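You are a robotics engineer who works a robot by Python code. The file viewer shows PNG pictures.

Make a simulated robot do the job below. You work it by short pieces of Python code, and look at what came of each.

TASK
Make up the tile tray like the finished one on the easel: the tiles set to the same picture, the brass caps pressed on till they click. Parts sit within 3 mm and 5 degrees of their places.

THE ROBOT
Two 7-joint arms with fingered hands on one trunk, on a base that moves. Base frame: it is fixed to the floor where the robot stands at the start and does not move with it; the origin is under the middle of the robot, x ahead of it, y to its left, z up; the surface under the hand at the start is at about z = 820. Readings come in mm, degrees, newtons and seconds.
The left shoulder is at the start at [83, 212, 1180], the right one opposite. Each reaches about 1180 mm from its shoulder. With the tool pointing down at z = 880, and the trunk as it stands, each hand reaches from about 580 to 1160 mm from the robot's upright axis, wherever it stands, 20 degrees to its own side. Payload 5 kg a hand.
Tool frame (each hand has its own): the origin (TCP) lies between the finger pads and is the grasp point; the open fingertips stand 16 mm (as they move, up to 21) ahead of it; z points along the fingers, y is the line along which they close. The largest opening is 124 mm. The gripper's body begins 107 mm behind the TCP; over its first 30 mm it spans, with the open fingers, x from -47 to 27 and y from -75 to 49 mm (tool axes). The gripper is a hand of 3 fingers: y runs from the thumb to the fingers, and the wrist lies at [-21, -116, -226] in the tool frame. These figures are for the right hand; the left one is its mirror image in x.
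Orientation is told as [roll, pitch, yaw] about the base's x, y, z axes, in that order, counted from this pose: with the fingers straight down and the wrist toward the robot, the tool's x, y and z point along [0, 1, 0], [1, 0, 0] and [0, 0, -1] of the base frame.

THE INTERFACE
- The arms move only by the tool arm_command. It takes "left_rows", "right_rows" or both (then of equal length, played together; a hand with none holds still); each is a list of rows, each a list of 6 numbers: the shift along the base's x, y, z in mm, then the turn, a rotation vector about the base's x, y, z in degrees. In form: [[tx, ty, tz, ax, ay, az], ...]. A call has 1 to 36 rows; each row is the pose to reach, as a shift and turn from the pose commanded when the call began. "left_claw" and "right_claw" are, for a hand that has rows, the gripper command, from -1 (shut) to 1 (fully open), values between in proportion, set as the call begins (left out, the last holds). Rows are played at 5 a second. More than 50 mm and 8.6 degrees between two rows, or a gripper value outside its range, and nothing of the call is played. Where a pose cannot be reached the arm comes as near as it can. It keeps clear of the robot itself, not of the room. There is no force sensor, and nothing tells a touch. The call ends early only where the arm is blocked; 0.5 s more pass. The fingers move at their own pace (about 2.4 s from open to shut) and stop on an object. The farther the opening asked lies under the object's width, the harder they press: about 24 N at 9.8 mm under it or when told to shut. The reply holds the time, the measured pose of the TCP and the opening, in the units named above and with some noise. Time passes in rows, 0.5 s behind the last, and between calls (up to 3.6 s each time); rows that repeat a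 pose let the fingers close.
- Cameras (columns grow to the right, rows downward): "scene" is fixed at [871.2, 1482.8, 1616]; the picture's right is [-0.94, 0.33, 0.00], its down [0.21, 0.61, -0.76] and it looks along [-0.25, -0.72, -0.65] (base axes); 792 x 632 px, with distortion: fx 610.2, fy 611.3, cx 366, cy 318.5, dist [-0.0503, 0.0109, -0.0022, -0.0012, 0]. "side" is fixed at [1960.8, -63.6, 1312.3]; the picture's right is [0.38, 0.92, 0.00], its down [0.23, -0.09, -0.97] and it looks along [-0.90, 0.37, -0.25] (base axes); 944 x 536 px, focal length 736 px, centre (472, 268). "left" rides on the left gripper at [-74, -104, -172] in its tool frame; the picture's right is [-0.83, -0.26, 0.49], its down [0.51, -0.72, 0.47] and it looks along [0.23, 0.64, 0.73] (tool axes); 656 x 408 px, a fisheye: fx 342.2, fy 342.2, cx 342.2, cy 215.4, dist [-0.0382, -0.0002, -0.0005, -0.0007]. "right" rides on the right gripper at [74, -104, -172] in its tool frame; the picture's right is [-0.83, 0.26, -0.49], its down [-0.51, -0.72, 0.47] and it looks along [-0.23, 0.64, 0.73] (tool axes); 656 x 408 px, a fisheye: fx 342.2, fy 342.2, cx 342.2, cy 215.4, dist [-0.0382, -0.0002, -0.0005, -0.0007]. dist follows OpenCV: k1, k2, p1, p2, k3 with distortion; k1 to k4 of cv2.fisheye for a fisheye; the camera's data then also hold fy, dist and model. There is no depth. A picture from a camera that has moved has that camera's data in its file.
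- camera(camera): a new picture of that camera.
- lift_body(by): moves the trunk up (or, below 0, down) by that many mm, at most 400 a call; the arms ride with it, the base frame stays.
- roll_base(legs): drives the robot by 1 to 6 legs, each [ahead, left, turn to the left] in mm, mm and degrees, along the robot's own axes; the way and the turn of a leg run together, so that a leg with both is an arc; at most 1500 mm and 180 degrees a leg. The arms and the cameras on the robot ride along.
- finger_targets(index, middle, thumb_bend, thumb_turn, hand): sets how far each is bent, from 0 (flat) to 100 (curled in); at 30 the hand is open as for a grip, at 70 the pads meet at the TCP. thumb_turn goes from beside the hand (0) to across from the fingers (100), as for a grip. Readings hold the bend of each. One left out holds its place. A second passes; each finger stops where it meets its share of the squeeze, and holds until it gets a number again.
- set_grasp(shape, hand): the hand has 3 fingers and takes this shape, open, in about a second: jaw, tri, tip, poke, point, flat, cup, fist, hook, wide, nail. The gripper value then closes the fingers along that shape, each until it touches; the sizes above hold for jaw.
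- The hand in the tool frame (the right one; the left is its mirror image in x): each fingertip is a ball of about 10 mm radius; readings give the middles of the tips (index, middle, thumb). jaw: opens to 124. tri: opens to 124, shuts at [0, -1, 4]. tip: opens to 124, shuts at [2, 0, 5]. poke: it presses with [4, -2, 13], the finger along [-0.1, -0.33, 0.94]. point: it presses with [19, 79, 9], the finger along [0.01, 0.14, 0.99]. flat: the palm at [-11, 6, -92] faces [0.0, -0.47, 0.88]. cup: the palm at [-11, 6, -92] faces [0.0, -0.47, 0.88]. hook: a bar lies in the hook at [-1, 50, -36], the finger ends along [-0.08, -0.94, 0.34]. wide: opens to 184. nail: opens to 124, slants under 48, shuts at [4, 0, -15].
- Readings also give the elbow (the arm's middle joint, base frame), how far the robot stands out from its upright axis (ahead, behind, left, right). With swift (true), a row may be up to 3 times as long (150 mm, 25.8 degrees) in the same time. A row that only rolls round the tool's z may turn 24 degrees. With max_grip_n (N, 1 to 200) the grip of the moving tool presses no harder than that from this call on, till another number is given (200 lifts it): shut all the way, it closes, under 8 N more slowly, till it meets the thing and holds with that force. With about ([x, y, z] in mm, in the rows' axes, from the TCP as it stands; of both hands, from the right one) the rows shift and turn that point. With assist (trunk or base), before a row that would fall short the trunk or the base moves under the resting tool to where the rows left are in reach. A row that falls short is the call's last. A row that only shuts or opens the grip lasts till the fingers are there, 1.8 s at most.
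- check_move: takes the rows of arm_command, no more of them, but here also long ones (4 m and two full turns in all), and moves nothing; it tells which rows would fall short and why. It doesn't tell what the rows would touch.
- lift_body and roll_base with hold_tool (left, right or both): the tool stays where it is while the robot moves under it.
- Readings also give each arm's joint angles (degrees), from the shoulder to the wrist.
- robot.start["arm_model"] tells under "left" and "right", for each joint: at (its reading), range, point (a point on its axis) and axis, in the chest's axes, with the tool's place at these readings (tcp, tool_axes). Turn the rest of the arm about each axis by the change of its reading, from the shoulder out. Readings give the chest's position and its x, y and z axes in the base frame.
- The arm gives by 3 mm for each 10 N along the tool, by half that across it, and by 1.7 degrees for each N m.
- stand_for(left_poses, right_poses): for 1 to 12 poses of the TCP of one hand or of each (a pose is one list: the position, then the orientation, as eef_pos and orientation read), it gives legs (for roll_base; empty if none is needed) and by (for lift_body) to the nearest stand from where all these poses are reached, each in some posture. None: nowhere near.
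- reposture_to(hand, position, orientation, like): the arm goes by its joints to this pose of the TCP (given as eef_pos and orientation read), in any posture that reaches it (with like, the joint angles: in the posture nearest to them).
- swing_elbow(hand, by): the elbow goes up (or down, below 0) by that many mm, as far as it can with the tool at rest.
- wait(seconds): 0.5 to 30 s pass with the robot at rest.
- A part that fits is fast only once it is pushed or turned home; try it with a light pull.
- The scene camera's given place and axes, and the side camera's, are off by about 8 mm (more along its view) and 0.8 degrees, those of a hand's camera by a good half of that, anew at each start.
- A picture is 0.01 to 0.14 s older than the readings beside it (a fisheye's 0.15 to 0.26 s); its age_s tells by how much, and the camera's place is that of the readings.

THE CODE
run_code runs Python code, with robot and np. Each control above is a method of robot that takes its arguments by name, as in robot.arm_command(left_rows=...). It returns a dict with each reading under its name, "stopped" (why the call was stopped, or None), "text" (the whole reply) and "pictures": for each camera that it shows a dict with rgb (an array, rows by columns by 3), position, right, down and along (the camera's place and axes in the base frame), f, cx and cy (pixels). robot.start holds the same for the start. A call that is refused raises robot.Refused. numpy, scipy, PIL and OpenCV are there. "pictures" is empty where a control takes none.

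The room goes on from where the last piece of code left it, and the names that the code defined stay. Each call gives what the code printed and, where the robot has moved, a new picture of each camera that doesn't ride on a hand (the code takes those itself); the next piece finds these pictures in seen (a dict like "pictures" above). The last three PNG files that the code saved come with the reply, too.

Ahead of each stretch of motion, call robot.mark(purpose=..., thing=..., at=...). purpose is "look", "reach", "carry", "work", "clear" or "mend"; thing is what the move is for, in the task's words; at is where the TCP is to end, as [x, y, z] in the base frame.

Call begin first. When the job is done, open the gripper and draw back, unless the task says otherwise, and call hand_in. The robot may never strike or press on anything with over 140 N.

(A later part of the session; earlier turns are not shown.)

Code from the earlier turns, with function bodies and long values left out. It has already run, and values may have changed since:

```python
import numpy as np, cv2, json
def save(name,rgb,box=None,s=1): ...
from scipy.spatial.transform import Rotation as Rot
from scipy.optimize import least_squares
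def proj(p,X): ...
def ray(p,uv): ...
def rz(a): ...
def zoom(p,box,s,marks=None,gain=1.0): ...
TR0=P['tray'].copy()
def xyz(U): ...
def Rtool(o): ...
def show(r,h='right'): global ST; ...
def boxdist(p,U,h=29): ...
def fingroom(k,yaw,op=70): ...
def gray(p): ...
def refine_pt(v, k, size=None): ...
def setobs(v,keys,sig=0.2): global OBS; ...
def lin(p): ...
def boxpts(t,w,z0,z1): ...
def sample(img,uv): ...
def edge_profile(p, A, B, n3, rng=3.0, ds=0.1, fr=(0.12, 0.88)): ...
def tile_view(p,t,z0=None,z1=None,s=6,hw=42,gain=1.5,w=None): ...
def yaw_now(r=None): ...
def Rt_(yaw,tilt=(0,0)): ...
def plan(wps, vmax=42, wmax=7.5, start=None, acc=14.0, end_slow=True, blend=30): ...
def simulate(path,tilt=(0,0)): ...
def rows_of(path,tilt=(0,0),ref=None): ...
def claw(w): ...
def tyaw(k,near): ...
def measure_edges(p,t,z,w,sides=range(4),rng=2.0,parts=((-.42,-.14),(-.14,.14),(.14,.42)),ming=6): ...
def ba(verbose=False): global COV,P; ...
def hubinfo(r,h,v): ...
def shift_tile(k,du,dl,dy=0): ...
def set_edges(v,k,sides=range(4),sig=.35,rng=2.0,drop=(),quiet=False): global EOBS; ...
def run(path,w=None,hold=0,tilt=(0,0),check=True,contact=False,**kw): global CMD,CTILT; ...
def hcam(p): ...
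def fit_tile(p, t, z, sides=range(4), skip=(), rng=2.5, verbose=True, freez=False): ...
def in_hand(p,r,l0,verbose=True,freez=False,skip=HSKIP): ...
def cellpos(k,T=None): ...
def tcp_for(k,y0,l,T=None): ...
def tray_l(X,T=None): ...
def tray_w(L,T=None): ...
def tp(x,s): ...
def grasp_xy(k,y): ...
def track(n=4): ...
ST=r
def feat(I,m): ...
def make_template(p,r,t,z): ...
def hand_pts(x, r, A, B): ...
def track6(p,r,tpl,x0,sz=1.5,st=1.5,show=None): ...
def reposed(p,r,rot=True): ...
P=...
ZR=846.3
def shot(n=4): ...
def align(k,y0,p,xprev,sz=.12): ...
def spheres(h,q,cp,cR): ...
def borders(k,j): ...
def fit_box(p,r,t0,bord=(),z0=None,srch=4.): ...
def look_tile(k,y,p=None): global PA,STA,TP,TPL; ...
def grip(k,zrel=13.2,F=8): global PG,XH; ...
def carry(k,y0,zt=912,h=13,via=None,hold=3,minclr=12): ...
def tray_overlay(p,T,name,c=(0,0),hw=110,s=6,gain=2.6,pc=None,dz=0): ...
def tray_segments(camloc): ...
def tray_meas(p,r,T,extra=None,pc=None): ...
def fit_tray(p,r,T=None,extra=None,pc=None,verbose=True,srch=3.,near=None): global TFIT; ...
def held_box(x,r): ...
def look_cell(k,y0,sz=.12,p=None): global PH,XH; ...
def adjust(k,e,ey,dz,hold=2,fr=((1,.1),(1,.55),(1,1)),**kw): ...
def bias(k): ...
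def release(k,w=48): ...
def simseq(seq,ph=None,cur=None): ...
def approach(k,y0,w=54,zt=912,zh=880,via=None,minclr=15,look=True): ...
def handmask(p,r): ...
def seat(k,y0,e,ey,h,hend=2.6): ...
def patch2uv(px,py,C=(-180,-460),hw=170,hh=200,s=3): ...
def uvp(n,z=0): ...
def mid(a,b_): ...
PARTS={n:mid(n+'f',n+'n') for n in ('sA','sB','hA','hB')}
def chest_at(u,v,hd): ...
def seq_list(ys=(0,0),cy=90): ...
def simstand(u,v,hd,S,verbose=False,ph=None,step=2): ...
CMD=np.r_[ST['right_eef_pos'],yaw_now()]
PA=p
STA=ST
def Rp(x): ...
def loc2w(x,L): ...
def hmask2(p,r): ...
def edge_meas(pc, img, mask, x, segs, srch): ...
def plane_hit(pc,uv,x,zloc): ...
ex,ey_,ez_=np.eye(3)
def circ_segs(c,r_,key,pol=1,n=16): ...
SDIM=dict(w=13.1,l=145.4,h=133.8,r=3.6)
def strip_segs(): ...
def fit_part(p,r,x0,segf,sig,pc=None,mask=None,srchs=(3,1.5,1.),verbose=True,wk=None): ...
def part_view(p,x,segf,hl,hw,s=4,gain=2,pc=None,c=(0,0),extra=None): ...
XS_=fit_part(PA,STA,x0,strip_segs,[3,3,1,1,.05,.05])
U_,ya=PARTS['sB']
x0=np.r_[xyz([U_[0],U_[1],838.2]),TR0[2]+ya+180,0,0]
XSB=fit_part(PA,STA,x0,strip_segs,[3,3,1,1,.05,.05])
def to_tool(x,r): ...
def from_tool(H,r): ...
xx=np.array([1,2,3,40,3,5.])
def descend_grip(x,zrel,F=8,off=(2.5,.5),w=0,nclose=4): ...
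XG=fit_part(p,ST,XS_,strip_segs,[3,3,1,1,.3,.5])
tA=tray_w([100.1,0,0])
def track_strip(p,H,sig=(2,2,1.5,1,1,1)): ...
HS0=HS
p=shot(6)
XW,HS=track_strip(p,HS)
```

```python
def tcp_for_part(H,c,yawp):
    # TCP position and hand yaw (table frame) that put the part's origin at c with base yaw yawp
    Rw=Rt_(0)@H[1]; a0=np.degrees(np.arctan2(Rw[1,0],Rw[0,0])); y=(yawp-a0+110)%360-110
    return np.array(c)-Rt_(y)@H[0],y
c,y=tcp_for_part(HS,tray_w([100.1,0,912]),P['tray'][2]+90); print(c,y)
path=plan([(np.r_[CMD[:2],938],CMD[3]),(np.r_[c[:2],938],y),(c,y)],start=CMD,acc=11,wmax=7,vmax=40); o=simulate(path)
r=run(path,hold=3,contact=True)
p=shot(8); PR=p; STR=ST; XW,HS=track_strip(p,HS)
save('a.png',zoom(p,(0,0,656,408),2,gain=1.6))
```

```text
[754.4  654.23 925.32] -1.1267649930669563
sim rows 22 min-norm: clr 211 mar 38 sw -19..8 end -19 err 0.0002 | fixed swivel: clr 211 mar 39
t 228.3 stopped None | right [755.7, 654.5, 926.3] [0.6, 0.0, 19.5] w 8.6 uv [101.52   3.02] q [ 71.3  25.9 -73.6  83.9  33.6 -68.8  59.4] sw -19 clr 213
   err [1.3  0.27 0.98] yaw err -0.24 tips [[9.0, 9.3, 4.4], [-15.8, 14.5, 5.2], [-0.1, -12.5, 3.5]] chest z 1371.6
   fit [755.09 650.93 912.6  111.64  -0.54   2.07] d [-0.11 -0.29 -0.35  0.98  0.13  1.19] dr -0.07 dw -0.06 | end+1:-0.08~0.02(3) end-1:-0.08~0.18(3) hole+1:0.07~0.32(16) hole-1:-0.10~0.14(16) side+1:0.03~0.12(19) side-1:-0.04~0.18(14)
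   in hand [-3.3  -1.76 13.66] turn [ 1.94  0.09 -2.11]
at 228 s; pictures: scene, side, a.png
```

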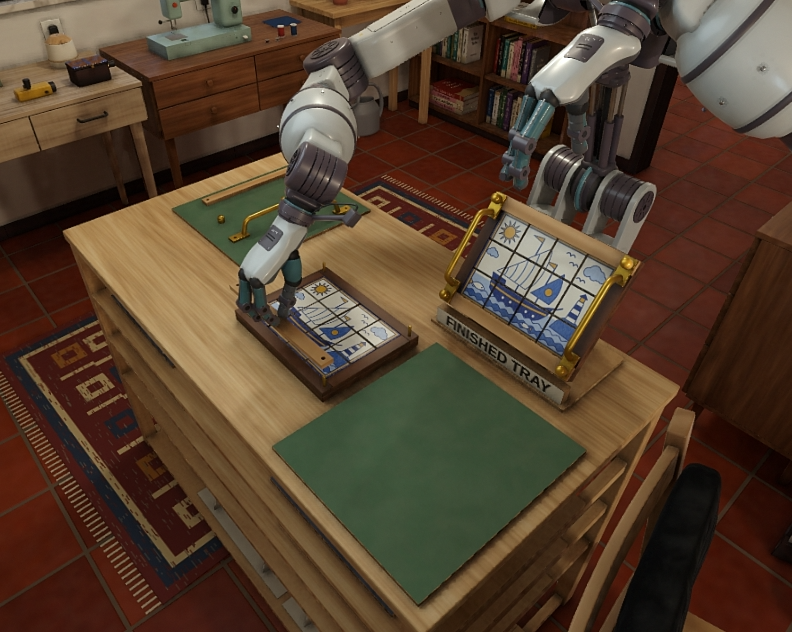

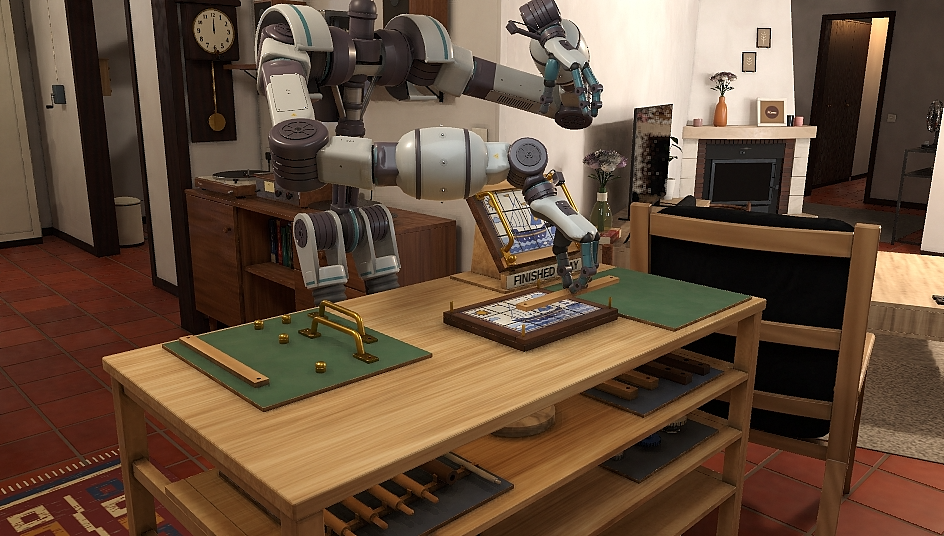

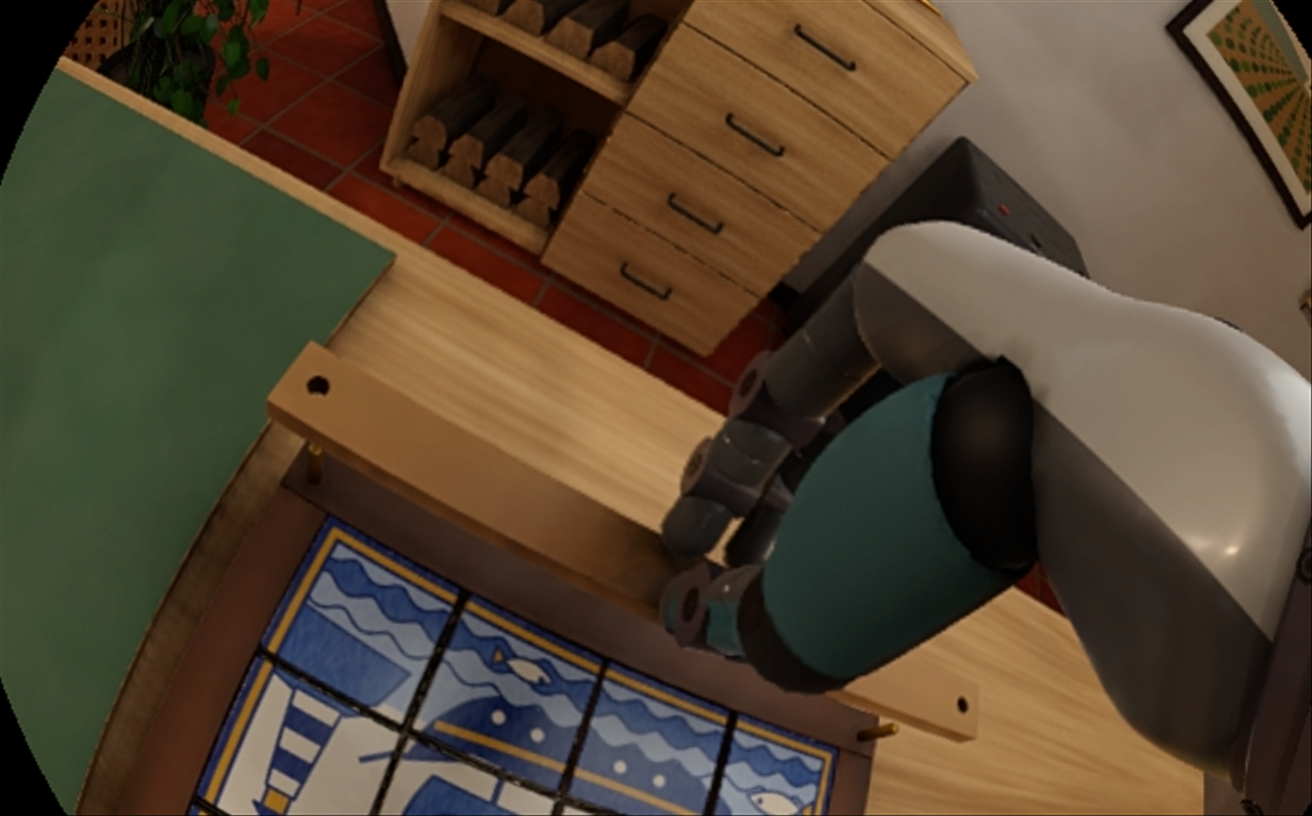

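```python
def strip_box(x): return loc2w(x,np.array([(a*146.3,b_*14,z_) for a in (1,-1) for b_ in (1,-1) for z_ in (0.3,-11)]))
T,dz=fit_tray(PR,STR,extra=strip_box(XW),near=np.array([100.,0,0]))
pc=hcam(PR)
def pin_sil(pc,B,r_=3.0,H=23.3,n=10):
    # silhouette points (3D) and normals of a round-tipped pin standing at B
    v=B-pc['position']; s=np.cross(v,[0,0,1.]); s/=np.linalg.norm(s); out=[]
    for sg in (1,-1):
        for z_ in np.linspace(2.5,H-r_,n): out.append((B+[0,0,z_]+s*sg*r_,s*sg,'side'))
    Ct=B+[0,0,H-r_]; v=Ct-pc['position']; v/=np.linalg.norm(v); up=np.cross(s,v); up*=np.sign(up[2])
    for a in np.radians(np.arange(20,161,20)): nn=s*np.cos(a)+up*np.sin(a); out.append((Ct+nn*r_,nn,'tip'))
    f=np.cross([0,0,1.],s); f*=np.sign(f@(pc['position']-B))
    for a in np.radians(np.arange(30,151,30)): nn=s*np.cos(a)+f*np.sin(a); out.append((B+nn*r_,nn,'base'))
    return out
ims=[]
for sg in (1,-1):
    B=tray_w([100.1,sg*133.6,ZR+dz],T); u_,v_=proj(pc,B+[0,0,11]); mk_=proj(pc,np.array([s[0] for s in pin_sil(pc,B)]))
    ims.append(np.vstack([zoom(PR,(u_-18,v_-16,u_+18,v_+16),16,marks=m_,gain=3)[:510,:570] for m_ in (None,mk_)]))
save('a.png',np.hstack(ims))
tray_overlay(PR,T,'b.png',c=(40,0),hw=160,s=3.5,dz=dz,gain=2)
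```

```text
tray shift [ 0.19 -0.55] yaw 0.01 dz 0.88 | ai+1:0.04(13) ao+1:0.09(6) bi-1:0.48(1) bi+1:-0.44(8) bo-1:-0.21(4) bo+1:0.33(14) seam+1:-0.35(4)
at 228 s; pictures: a.png, b.png
```

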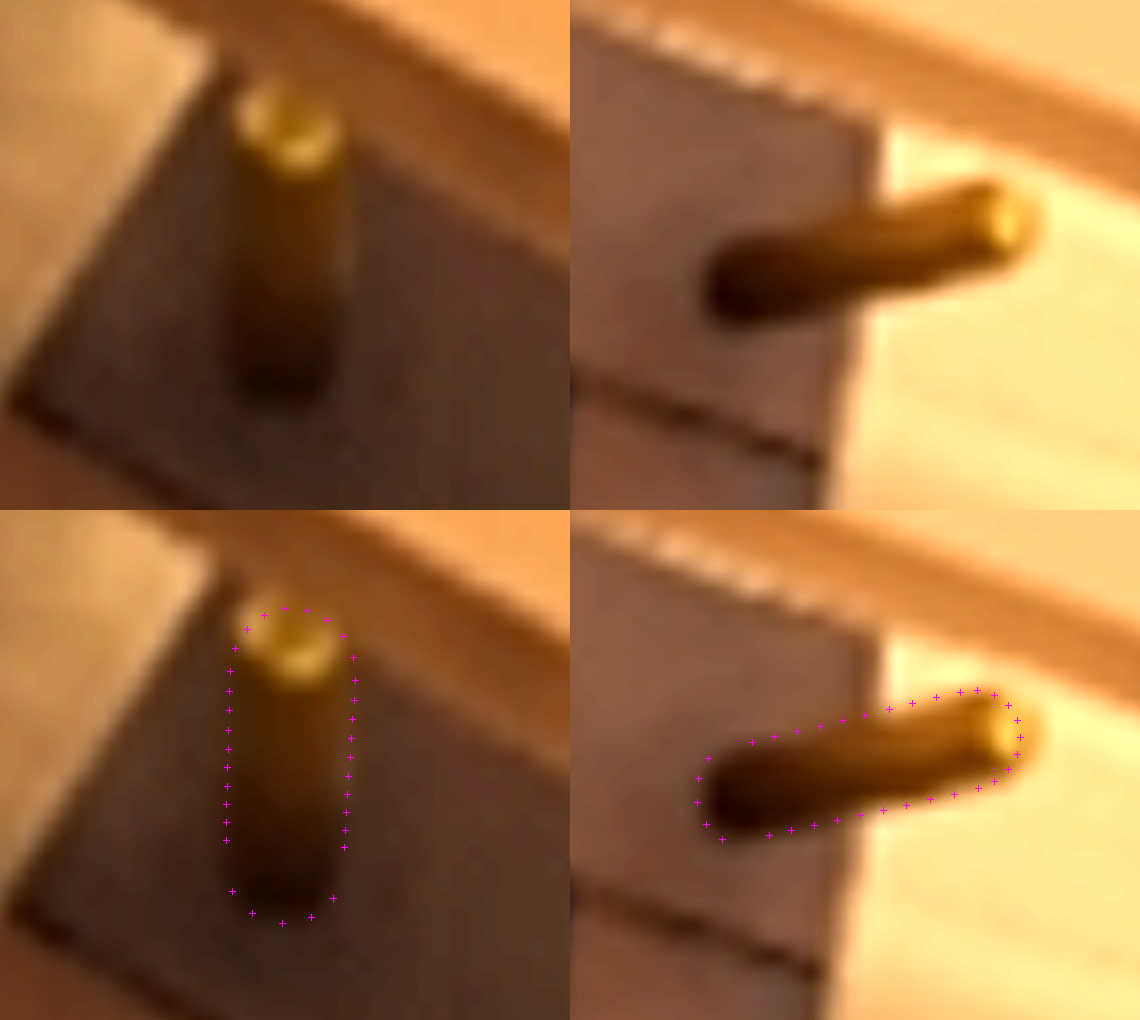

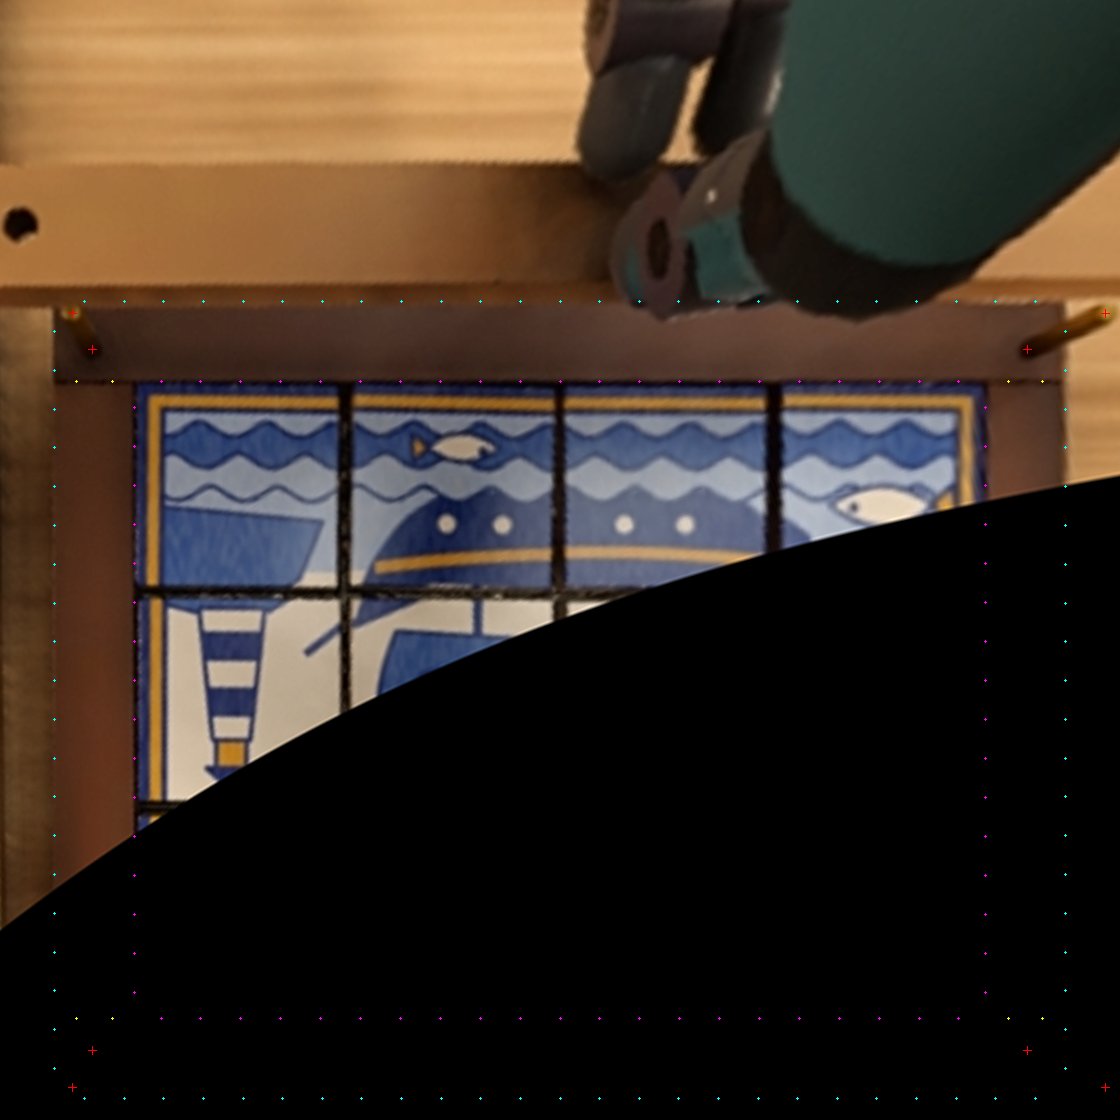

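```python
HP=25.0; STH_=10.5
def pinmask(pc,T,dz):
    return [np.array([tray_w([a*100.1+i,b_*133.6+j,ZR+dz+z_],T) for i in (-5,5) for j in (-5,5) for z_ in (0,27)]) for a in (1,-1) for b_ in (1,-1)]
RG=2.0; RU,RV=np.meshgrid(np.arange(-116,116.01,1/RG),np.arange(-147,147.01,1/RG),indexing='ij')
def ref_uv(pc,T,dz,step=1):
    return proj(pc,tray_w(np.stack([RU[::step,::step],RV[::step,::step],np.full(RU[::step,::step].shape,ZR+dz)],-1),T)).astype(np.float32)
def vis_mask(p,r,pc,T,dz,extra):
    m=hmask2(p,r) if r is not None else np.ones(p['rgb'].shape[:2],np.float32)
    for E_ in list(extra)+pinmask(pc,T,dz): cv2.fillConvexPoly(m,cv2.convexHull(np.round(proj(pc,E_)).astype(np.int32)),0)
    return cv2.erode(m,np.ones((3,3)))
def hp(im,m,s=5):
    L=np.log(np.maximum(im,0)+12); L=cv2.GaussianBlur(L,(0,0),.9); mb=cv2.GaussianBlur(m,(0,0),s)+1e-4
    F=(L-cv2.GaussianBlur(L*m[...,None],(0,0),s)/mb[...,None])
    nrm=np.sqrt(cv2.GaussianBlur((F**2).mean(-1)*m,(0,0),s*2.5)/(cv2.GaussianBlur(m,(0,0),s*2.5)+1e-4)+.06**2)
    return F/nrm[...,None]*m[...,None]
def make_ref(p,r,T,dz,extra=(),inner=False):
    pc=hcam(p); uv=ref_uv(pc,T,dz); im=cv2.remap(p['rgb'].astype(np.float32),uv[...,0],uv[...,1],cv2.INTER_CUBIC)
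    m=(cv2.remap(vis_mask(p,r,pc,T,dz,extra),uv[...,0],uv[...,1],cv2.INTER_LINEAR)>.99).astype(np.float32)
    m*=(np.abs(RU)<(91 if inner else 108))*(np.abs(RV)<(121 if inner else 139))
    return im,m.astype(np.float32)
def fit_ref(p,r,ref,T0,dz0,extra=(),verbose=True,sdz=1.5):
    pc=hcam(p); img=p['rgb'].astype(np.float32); vm=vis_mask(p,r,pc,T0,dz0,extra); x=np.zeros(4); T0=np.array(T0,float)
    TT=lambda x:(T0+x[:3],dz0+x[3])
    def warp(x,I,mode=cv2.INTER_CUBIC): uv=ref_uv(pc,*TT(x)); return cv2.remap(I,uv[...,0],uv[...,1],mode)
    for blur,nit in ((4,4),(1.5,3),(0,4)):
        m=cv2.erode(ref[1]*(warp(x,vm,cv2.INTER_LINEAR)>.99).astype(np.float32),np.ones((5,5))); mm=cv2.erode(m,np.ones((5,5)))>0
        B=(lambda F:cv2.GaussianBlur(F,(0,0),blur)) if blur else (lambda F:F)
        sc_=5+2*blur; F0=B(hp(ref[0],m,sc_)); cl=tray_l(pc['position'],T0)
        for it in range(nit):
            F=B(hp(warp(x,img),m,sc_)); gu,gv=np.gradient((F+F0)/2,1/RG,axis=(0,1)); ca,sa=np.cos(np.radians(T0[2])),np.sin(np.radians(T0[2])); hh=cl[2]-ZR-dz0
            J=np.stack([gu*ca-gv*sa,gu*sa+gv*ca,np.radians(1)*(-gu*RV[...,None]+gv*RU[...,None]),(gu*(RU-cl[0])[...,None]+gv*(RV-cl[1])[...,None])/hh],-1)[mm].reshape(-1,4)
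            e_=(F0-F)[mm].ravel(); w=1/(1+(e_/.6)**2)/60
            A=(J*w[:,None]).T@J+np.diag([0,0,0,1/sdz**2]); x=x+np.linalg.solve(A,J.T@(w*e_)-[0,0,0,x[3]/sdz**2])
    q=np.corrcoef(F0[mm].ravel(),F[mm].ravel())[0,1]
    if verbose: print('   ref fit d',x,'corr %.3f area %.0f'%(q,mm.sum()/RG**2),'sd',np.sqrt(np.diag(np.linalg.inv(A))))
    return (*TT(x),q)
REF=make_ref(PR,STR,T,dz,[strip_box(XW)]); TREF=(T,dz)
fit_ref(PR,STR,REF,T+[1.5,-1,.3],dz+1,[strip_box(XW)])
def hole_err(x,T,dz,holes,pins):
    L=tray_l(loc2w(x,holes),T); E_=L[:,:2]-np.array(pins); hb=L[:,2]-dz-ZR
    d=L[0,:2]-L[1,:2]; d0=np.array(pins[0])-pins[1]; ey=np.degrees(np.arctan2(d0[0]*d[1]-d0[1]*d[0],d0@d))
    print('   >> holes off pins',E_[0],E_[1],'mean',E_.mean(0),'yaw %.2f'%ey,'undersides above rim',hb); return E_.mean(0),ey,hb
SH=np.array([(133.8,0,-STH_),(-133.8,0,-STH_)]); PINS=[(100.1,133.6),(100.1,-133.6)]
e,ey,hb=hole_err(XW,T,dz,SH,PINS)
def nudge(e,ey,dz_,fr,hold=2,H=None,**kw):
    d=rz(P['tray'][2])@np.r_[-np.array(e),0]
    if H is not None: d=d+Rt_(CMD[3])@H[0]-Rt_(CMD[3]-ey)@H[0]
    return run(np.array([CMD+np.r_[d[:2]*a,dz_*b_,-ey*a] for a,b_ in fr]),hold=hold,contact=True,check=False,**kw)
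nudge(e,ey,HP+3.5-hb.min(),((.6,.2),(1,.55),(1,.85),(1,1)),H=HS)
def look_strip(pins):
    global XW,HS,T,dz,PH
    PH=shot(6); XW,HS=track_strip(PH,HS); T,dz,q=fit_ref(PH,ST,REF,*TREF,[strip_box(XW)]); assert q>.7
    return hole_err(XW,T,dz,SH,pins)
e,ey,hb=look_strip(PINS)
save('a.png',zoom(PH,(100,140,520,408),3,gain=1.8))
```

```text
ref fit d [-1.5  1.  -0.3 -1. ] corr 1.000 area 21273 sd [0.04 0.03 0.02 0.1 ]
   >> holes off pins [-1.16  0.52] [2.2  0.15] mean [0.52 0.33] yaw 0.72 undersides above rim [56.19 53.66]
t 229.6 stopped None | right [754.5, 655.0, 900.2] [0.1, -0.2, 19.0] w 8.6 uv [100.57   3.91] q [ 69.7  25.3 -74.   82.5  31.3 -67.5  60.3] sw -19 clr 197
   err [0.42 1.27 0.05] yaw err -0.02 tips [[9.0, 9.3, 4.4], [-15.8, 14.5, 5.2], [-0.1, -12.5, 3.5]] chest z 1371.6
   fit [753.87 651.08 886.81 111.26  -0.26   2.23] d [-0.08 -0.27  0.28  0.14 -0.23  0.35] dr -0.07 dw -0.04 | end+1:-0.14~0.14(3) end-1:0.07~0.26(3) hole+1:0.09~0.35(16) hole-1:-0.10~0.09(16) side+1:0.02~0.07(19) side-1:-0.05~0.22(15)
   in hand [-3.53 -1.92 13.38] turn [ 2.29  0.31 -2.25]
   ref fit d [-1.09  0.32  0.01 -0.37] corr 0.958 area 19448 sd [0.04 0.03 0.02 0.1 ]
   >> holes off pins [-0.49  0.34] [ 1.08 -0.06] mean [0.3  0.14] yaw 0.34 undersides above rim [30.12 28.88]
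at 230 s; pictures: scene, side, a.png
```

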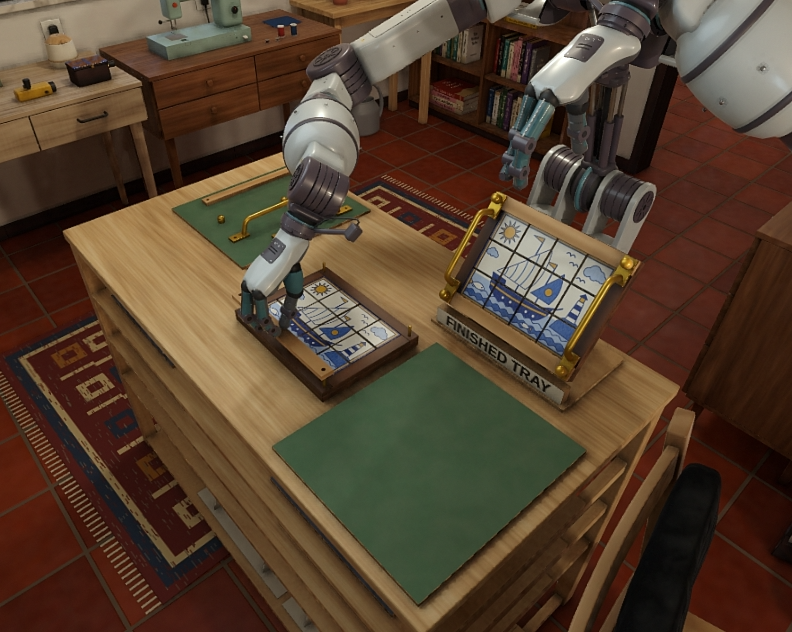

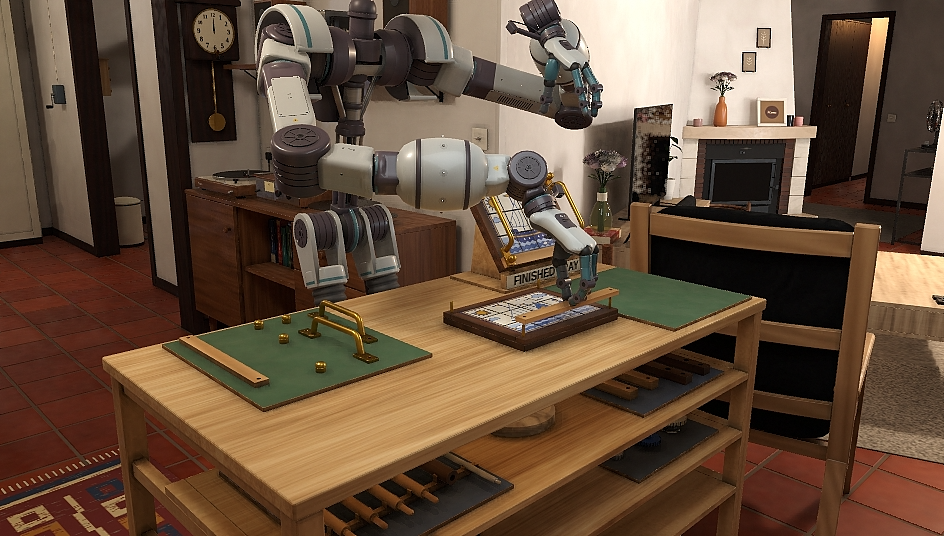

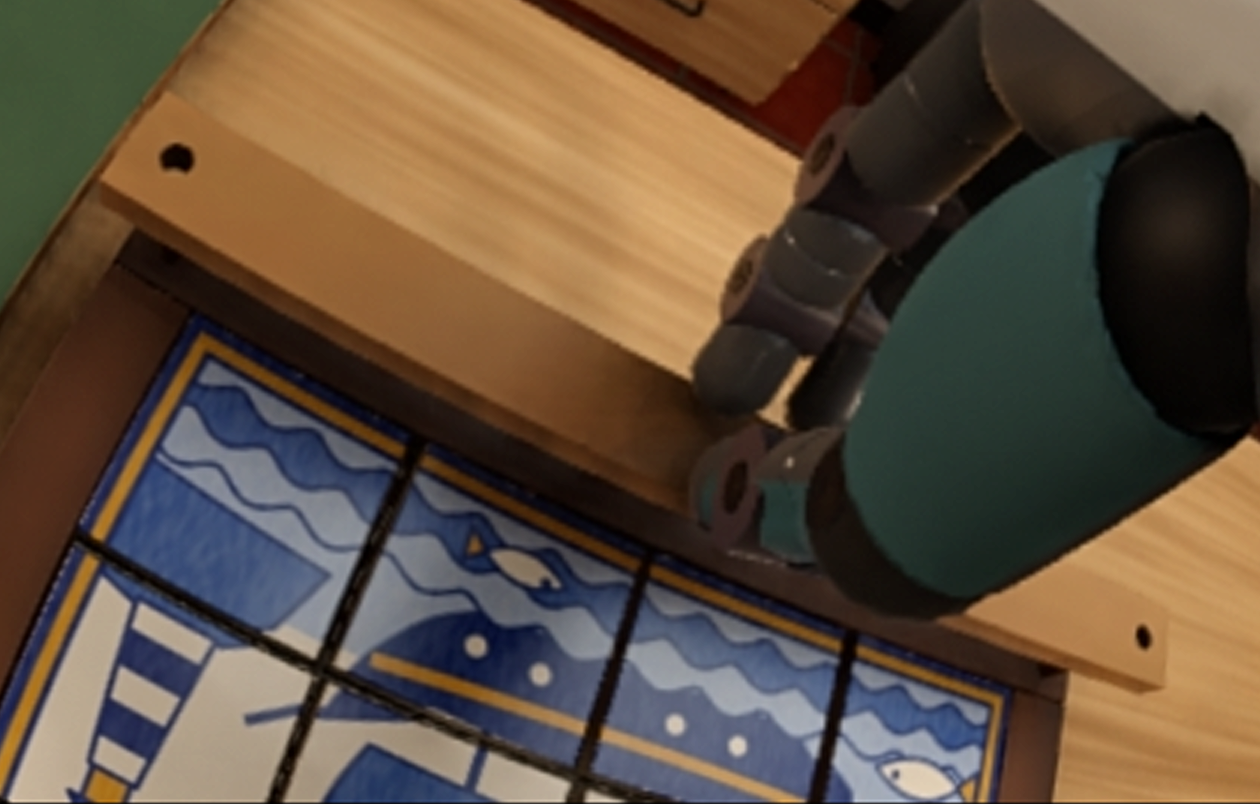

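```python
nudge(e*.8,ey*.85,-10,((1,.05),(1,.25),(1,.5),(1,.75),(1,1)),H=HS)
e,ey,hb=look_strip(PINS)
save('a.png',np.hstack([part_view(PH,XW,strip_segs,25,22,s=12,c=(sg*128,0)) for sg in (1,-1)]))
```

```text
t 231.1 stopped None | right [754.5, 655.5, 890.7] [0.1, -0.3, 18.5] w 8.6 uv [100.75   4.38] q [ 69.   24.9 -74.   81.8  30.5 -67.   60.8] sw -20 clr 192
   err [0.58 1.97 0.55] yaw err -0.24 tips [[9.0, 9.3, 4.4], [-15.8, 14.5, 5.2], [-0.1, -12.5, 3.5]] chest z 1371.6
   fit [753.93 651.93 876.88 110.81  -0.09   1.97] d [ 0.08  0.34 -0.42  0.04  0.18 -0.16] dr -0.01 dw -0.04 | end+1:-0.15~0.09(3) end-1:-0.21~0.10(3) hole+1:0.05~0.10(16) hole-1:-0.07~0.16(16) side+1:0.02~0.11(19) side-1:-0.07~0.17(15)
   in hand [-3.23 -1.75 13.81] turn [ 2.13  0.14 -2.29]
   ref fit d [-0.94  1.8   0.04  0.12] corr 0.944 area 18146 sd [0.04 0.03 0.02 0.1 ]
   >> holes off pins [ 0.36 -0.28] [-0.28 -0.68] mean [ 0.04 -0.48] yaw -0.14 undersides above rim [19.28 18.88]
at 231 s; pictures: scene, side, a.png
```

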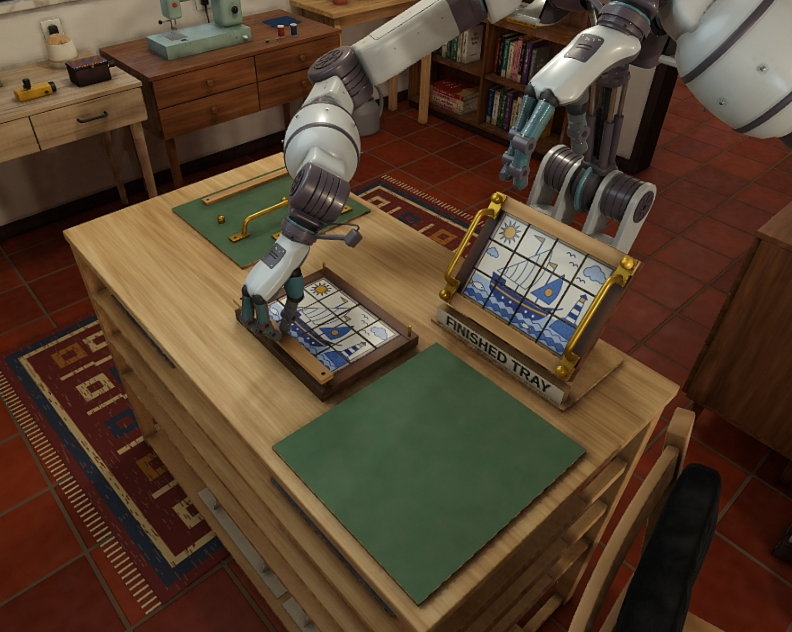

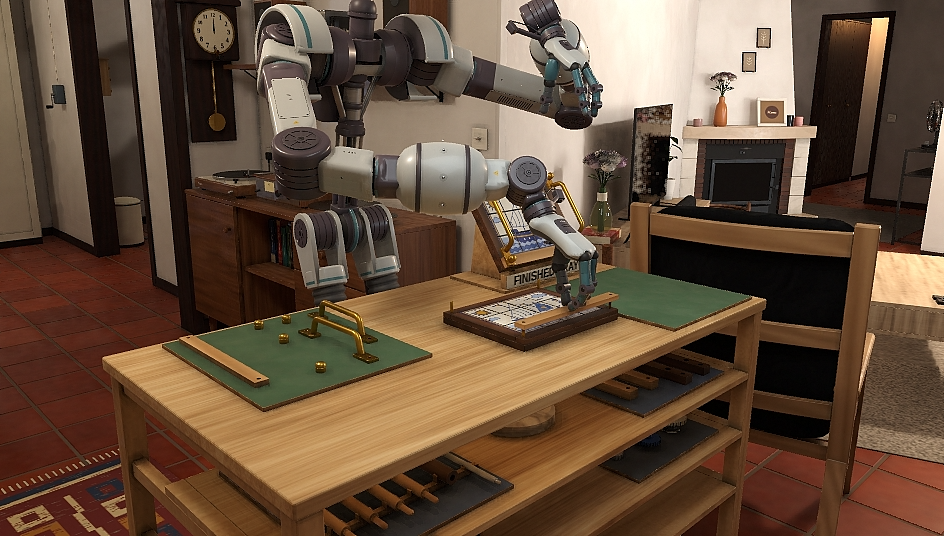

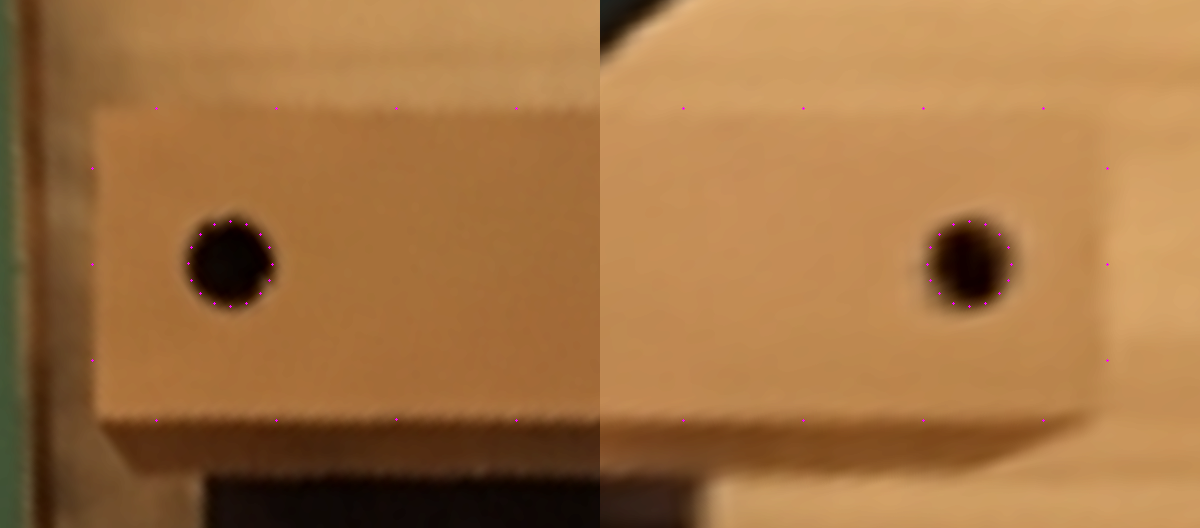

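```python
nudge(e*.6,ey*.5,-(hb.mean()-.3),((1,.15),(1,.42),(1,.7),(1,.9),(1,1)),H=HS)
e,ey,hb=look_strip(PINS)
save('a.png',zoom(PH,(100,140,520,408),3,gain=1.8))
```

```text
t 232.6 stopped None | right [754.5, 653.9, 872.6] [0.1, -0.2, 18.9] w 9.0 uv [100.18   2.88] q [ 68.6  24.9 -75.   80.8  30.  -65.2  61.1] sw -19 clr 183
   err [0.71 0.11 1.22] yaw err 0.09 tips [[9.0, 9.3, 4.4], [-15.8, 14.5, 5.2], [-0.1, -12.5, 3.5]] chest z 1371.1
   fit [753.57 649.9  859.51 110.96  -0.24   1.99] d [-0.36 -0.42  0.73 -0.25 -0.15 -0.08] dr 0.32 dw -0.05 | end+1:-0.16~0.23(3) end-1:-0.21~0.26(3) hole+1:0.03~0.33(14) hole-1:-0.03~0.35(15) side+1:0.03~0.06(19) side-1:-0.05~0.13(15)
   in hand [-3.5  -2.22 13.08] turn [ 2.04  0.29 -2.04]
   ref fit d [-0.37  0.47 -0.06  0.33] corr 0.951 area 15937 sd [0.05 0.04 0.03 0.09]
   >> holes off pins [-1.31 -0.42] [-0.84 -0.82] mean [-1.08 -0.62] yaw 0.10 undersides above rim [2.05 0.95]
at 233 s; pictures: scene, side, a.png
```

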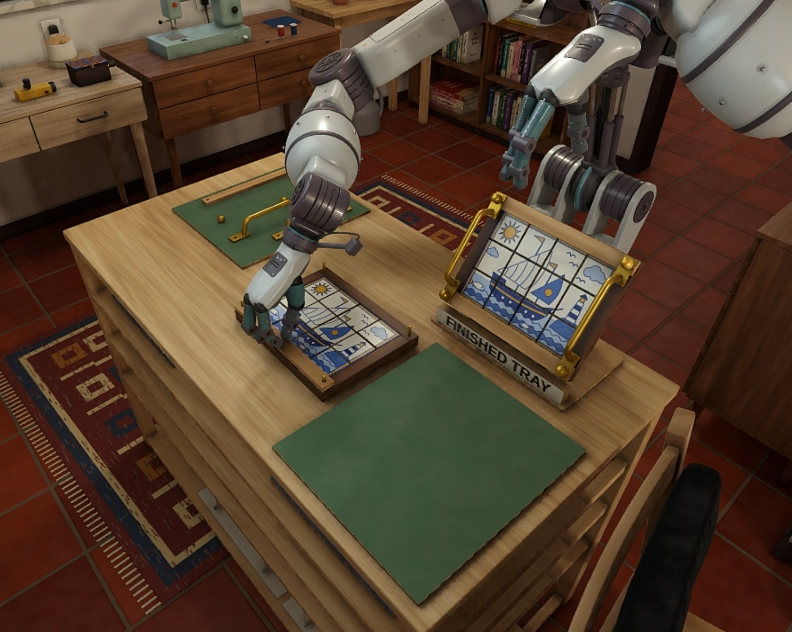

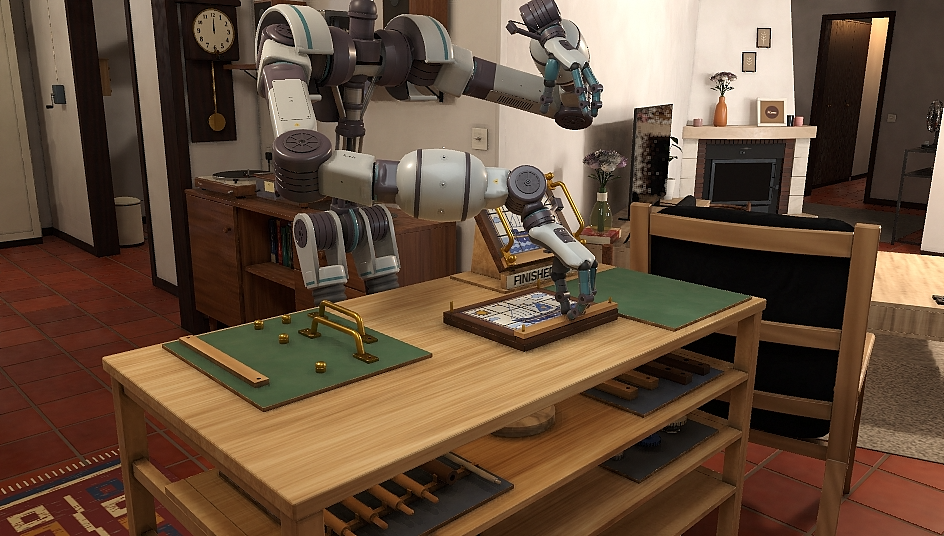

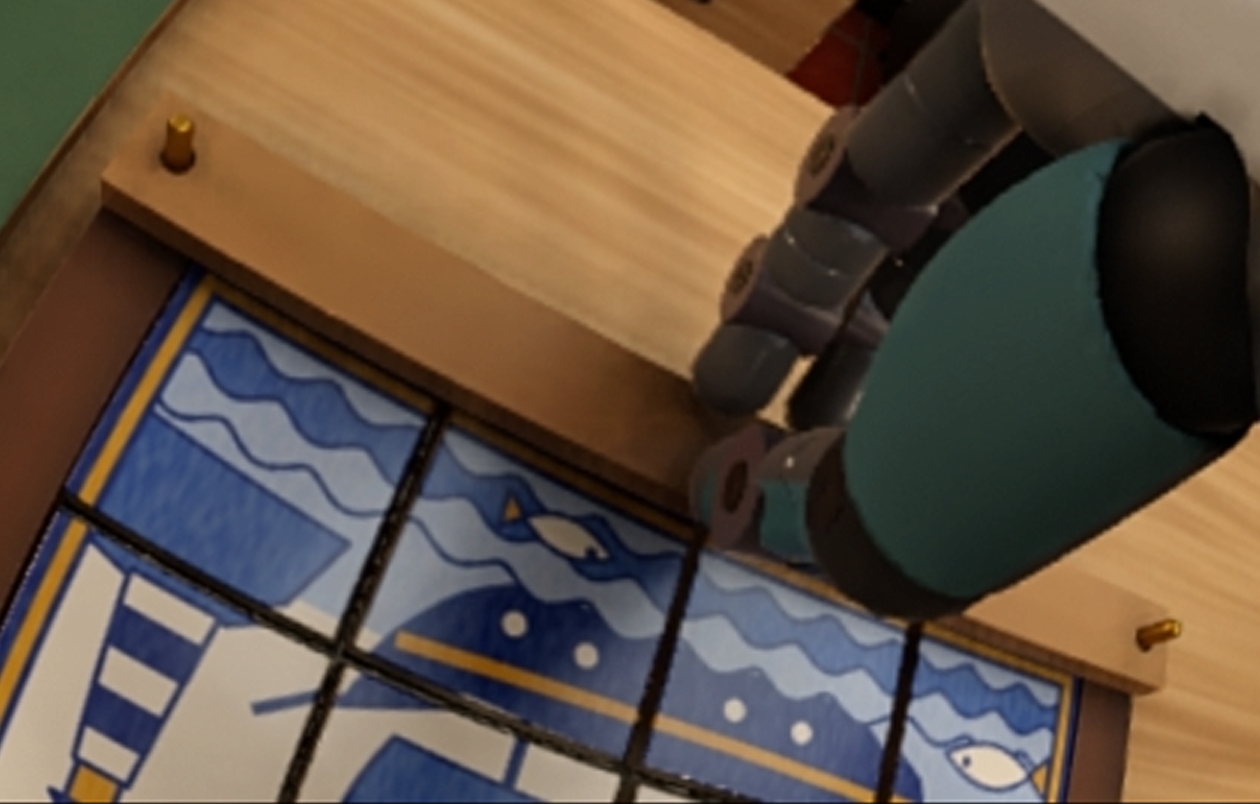

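```python
robot.mark(purpose='clear',thing='wooden strip',at=[float(CMD[0]),float(CMD[1]),935.])
run(np.array([CMD]*2),w=19,contact=True,check=False)
p=shot(6); x=XW.copy(); x[5]=0; x[4]=0; x[2]-=1
x=fit_part(p,ST,x,strip_segs,[2,2,1.5,1,.3,.3],wk={'hole':.2}); T,dz,q=fit_ref(p,ST,REF,*TREF,[strip_box(x)]); hole_err(x,T,dz,SH,PINS)
save('c.png',zoom(p,(100,140,520,408),3,gain=1.8))
y=(XSB[3]-90-TR0[2]+110)%360-110; g=XSB[:3]*[1,1,0]+Rt_(y)@[2.5,.5,0]
robot.mark(purpose='reach',thing='second wooden strip',at=[float(g[0]),float(g[1]),851.])
path=plan([(np.r_[CMD[:2],930],CMD[3]),(g+[0,0,930],y),(g+[0,0,876],y)],start=CMD,wmax=8.2); o=simulate(path)
r=run(path,w=19,hold=2,contact=True)
p=shot(6); PA=p; STA=ST; XS_=fit_part(PA,STA,XSB,strip_segs,[3,3,1,1,.05,.05])
save('b.png',part_view(p,XS_,strip_segs,155,40)); save('a.png',zoom(p,(0,0,656,408),2,gain=1.6))
```

```text
t 234.1 stopped None | right [753.4, 654.4, 870.7] [0.2, -0.3, 18.5] w 17.8 uv [99.33  3.74] q [ 68.4  24.7 -74.9  80.7  29.8 -65.5  61.5] sw -19 clr 183
   err [-0.39  0.61 -0.68] yaw err -0.31 tips [[9.2, 18.4, 5.5], [-15.9, 18.7, 4.9], [0.1, -19.5, 3.8]] chest z 1371.2
   fit [752.14 649.33 857.8  110.82   0.09   0.06] d [-1.43 -0.57 -0.72 -0.14  0.09  0.06] dr 0.18 dw -0.27 | end+1:-0.08~0.12(3) end-1:0.17~0.00(1) hole+1:0.02~0.41(15) hole-1:-0.21~1.05(9) side+1:-0.00~0.12(18) side-1:0.03~0.17(16)
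   ref fit d [-1.44  0.69  0.02 -1.72] corr 0.962 area 15455 sd [0.05 0.04 0.03 0.09]
   >> holes off pins [-1.11 -1.21] [-1.57 -1.61] mean [-1.34 -1.41] yaw -0.10 undersides above rim [1.62 2.04]
sim rows 22 min-norm: clr 186 mar 35 sw -19..11 end 11 err 0.0002 | fixed swivel: clr 186 mar 20
t 238.9 stopped None | right [683.4, -6.7, 874.7] [0.1, -0.2, 111.4] w 17.8 uv [-201.57 -589.05] q [  58.9   72.7  -69.1   67.3  123.8  -78.7 -110.6] sw 10 clr 510
   err [ 1.95 -0.04 -1.3 ] yaw err -0.25 tips [[9.2, 18.4, 5.5], [-15.9, 18.7, 4.9], [0.5, -20.7, 4.0]] chest z 1371.4
   fit [684.26  -5.74 837.7  201.74   0.     0.  ] d [ 0.3   0.46 -0.84  0.08  0.    0.  ] dr 0.03 dw -0.07 | end+1:-0.12~0.04(3) end-1:0.04~0.09(3) hole+1:0.02~0.06(16) hole-1:-0.02~0.15(16) side+1:-0.01~0.06(19) side-1:0.00~0.05(17)
at 239 s; pictures: scene, side, c.png, b.png, a.png
```

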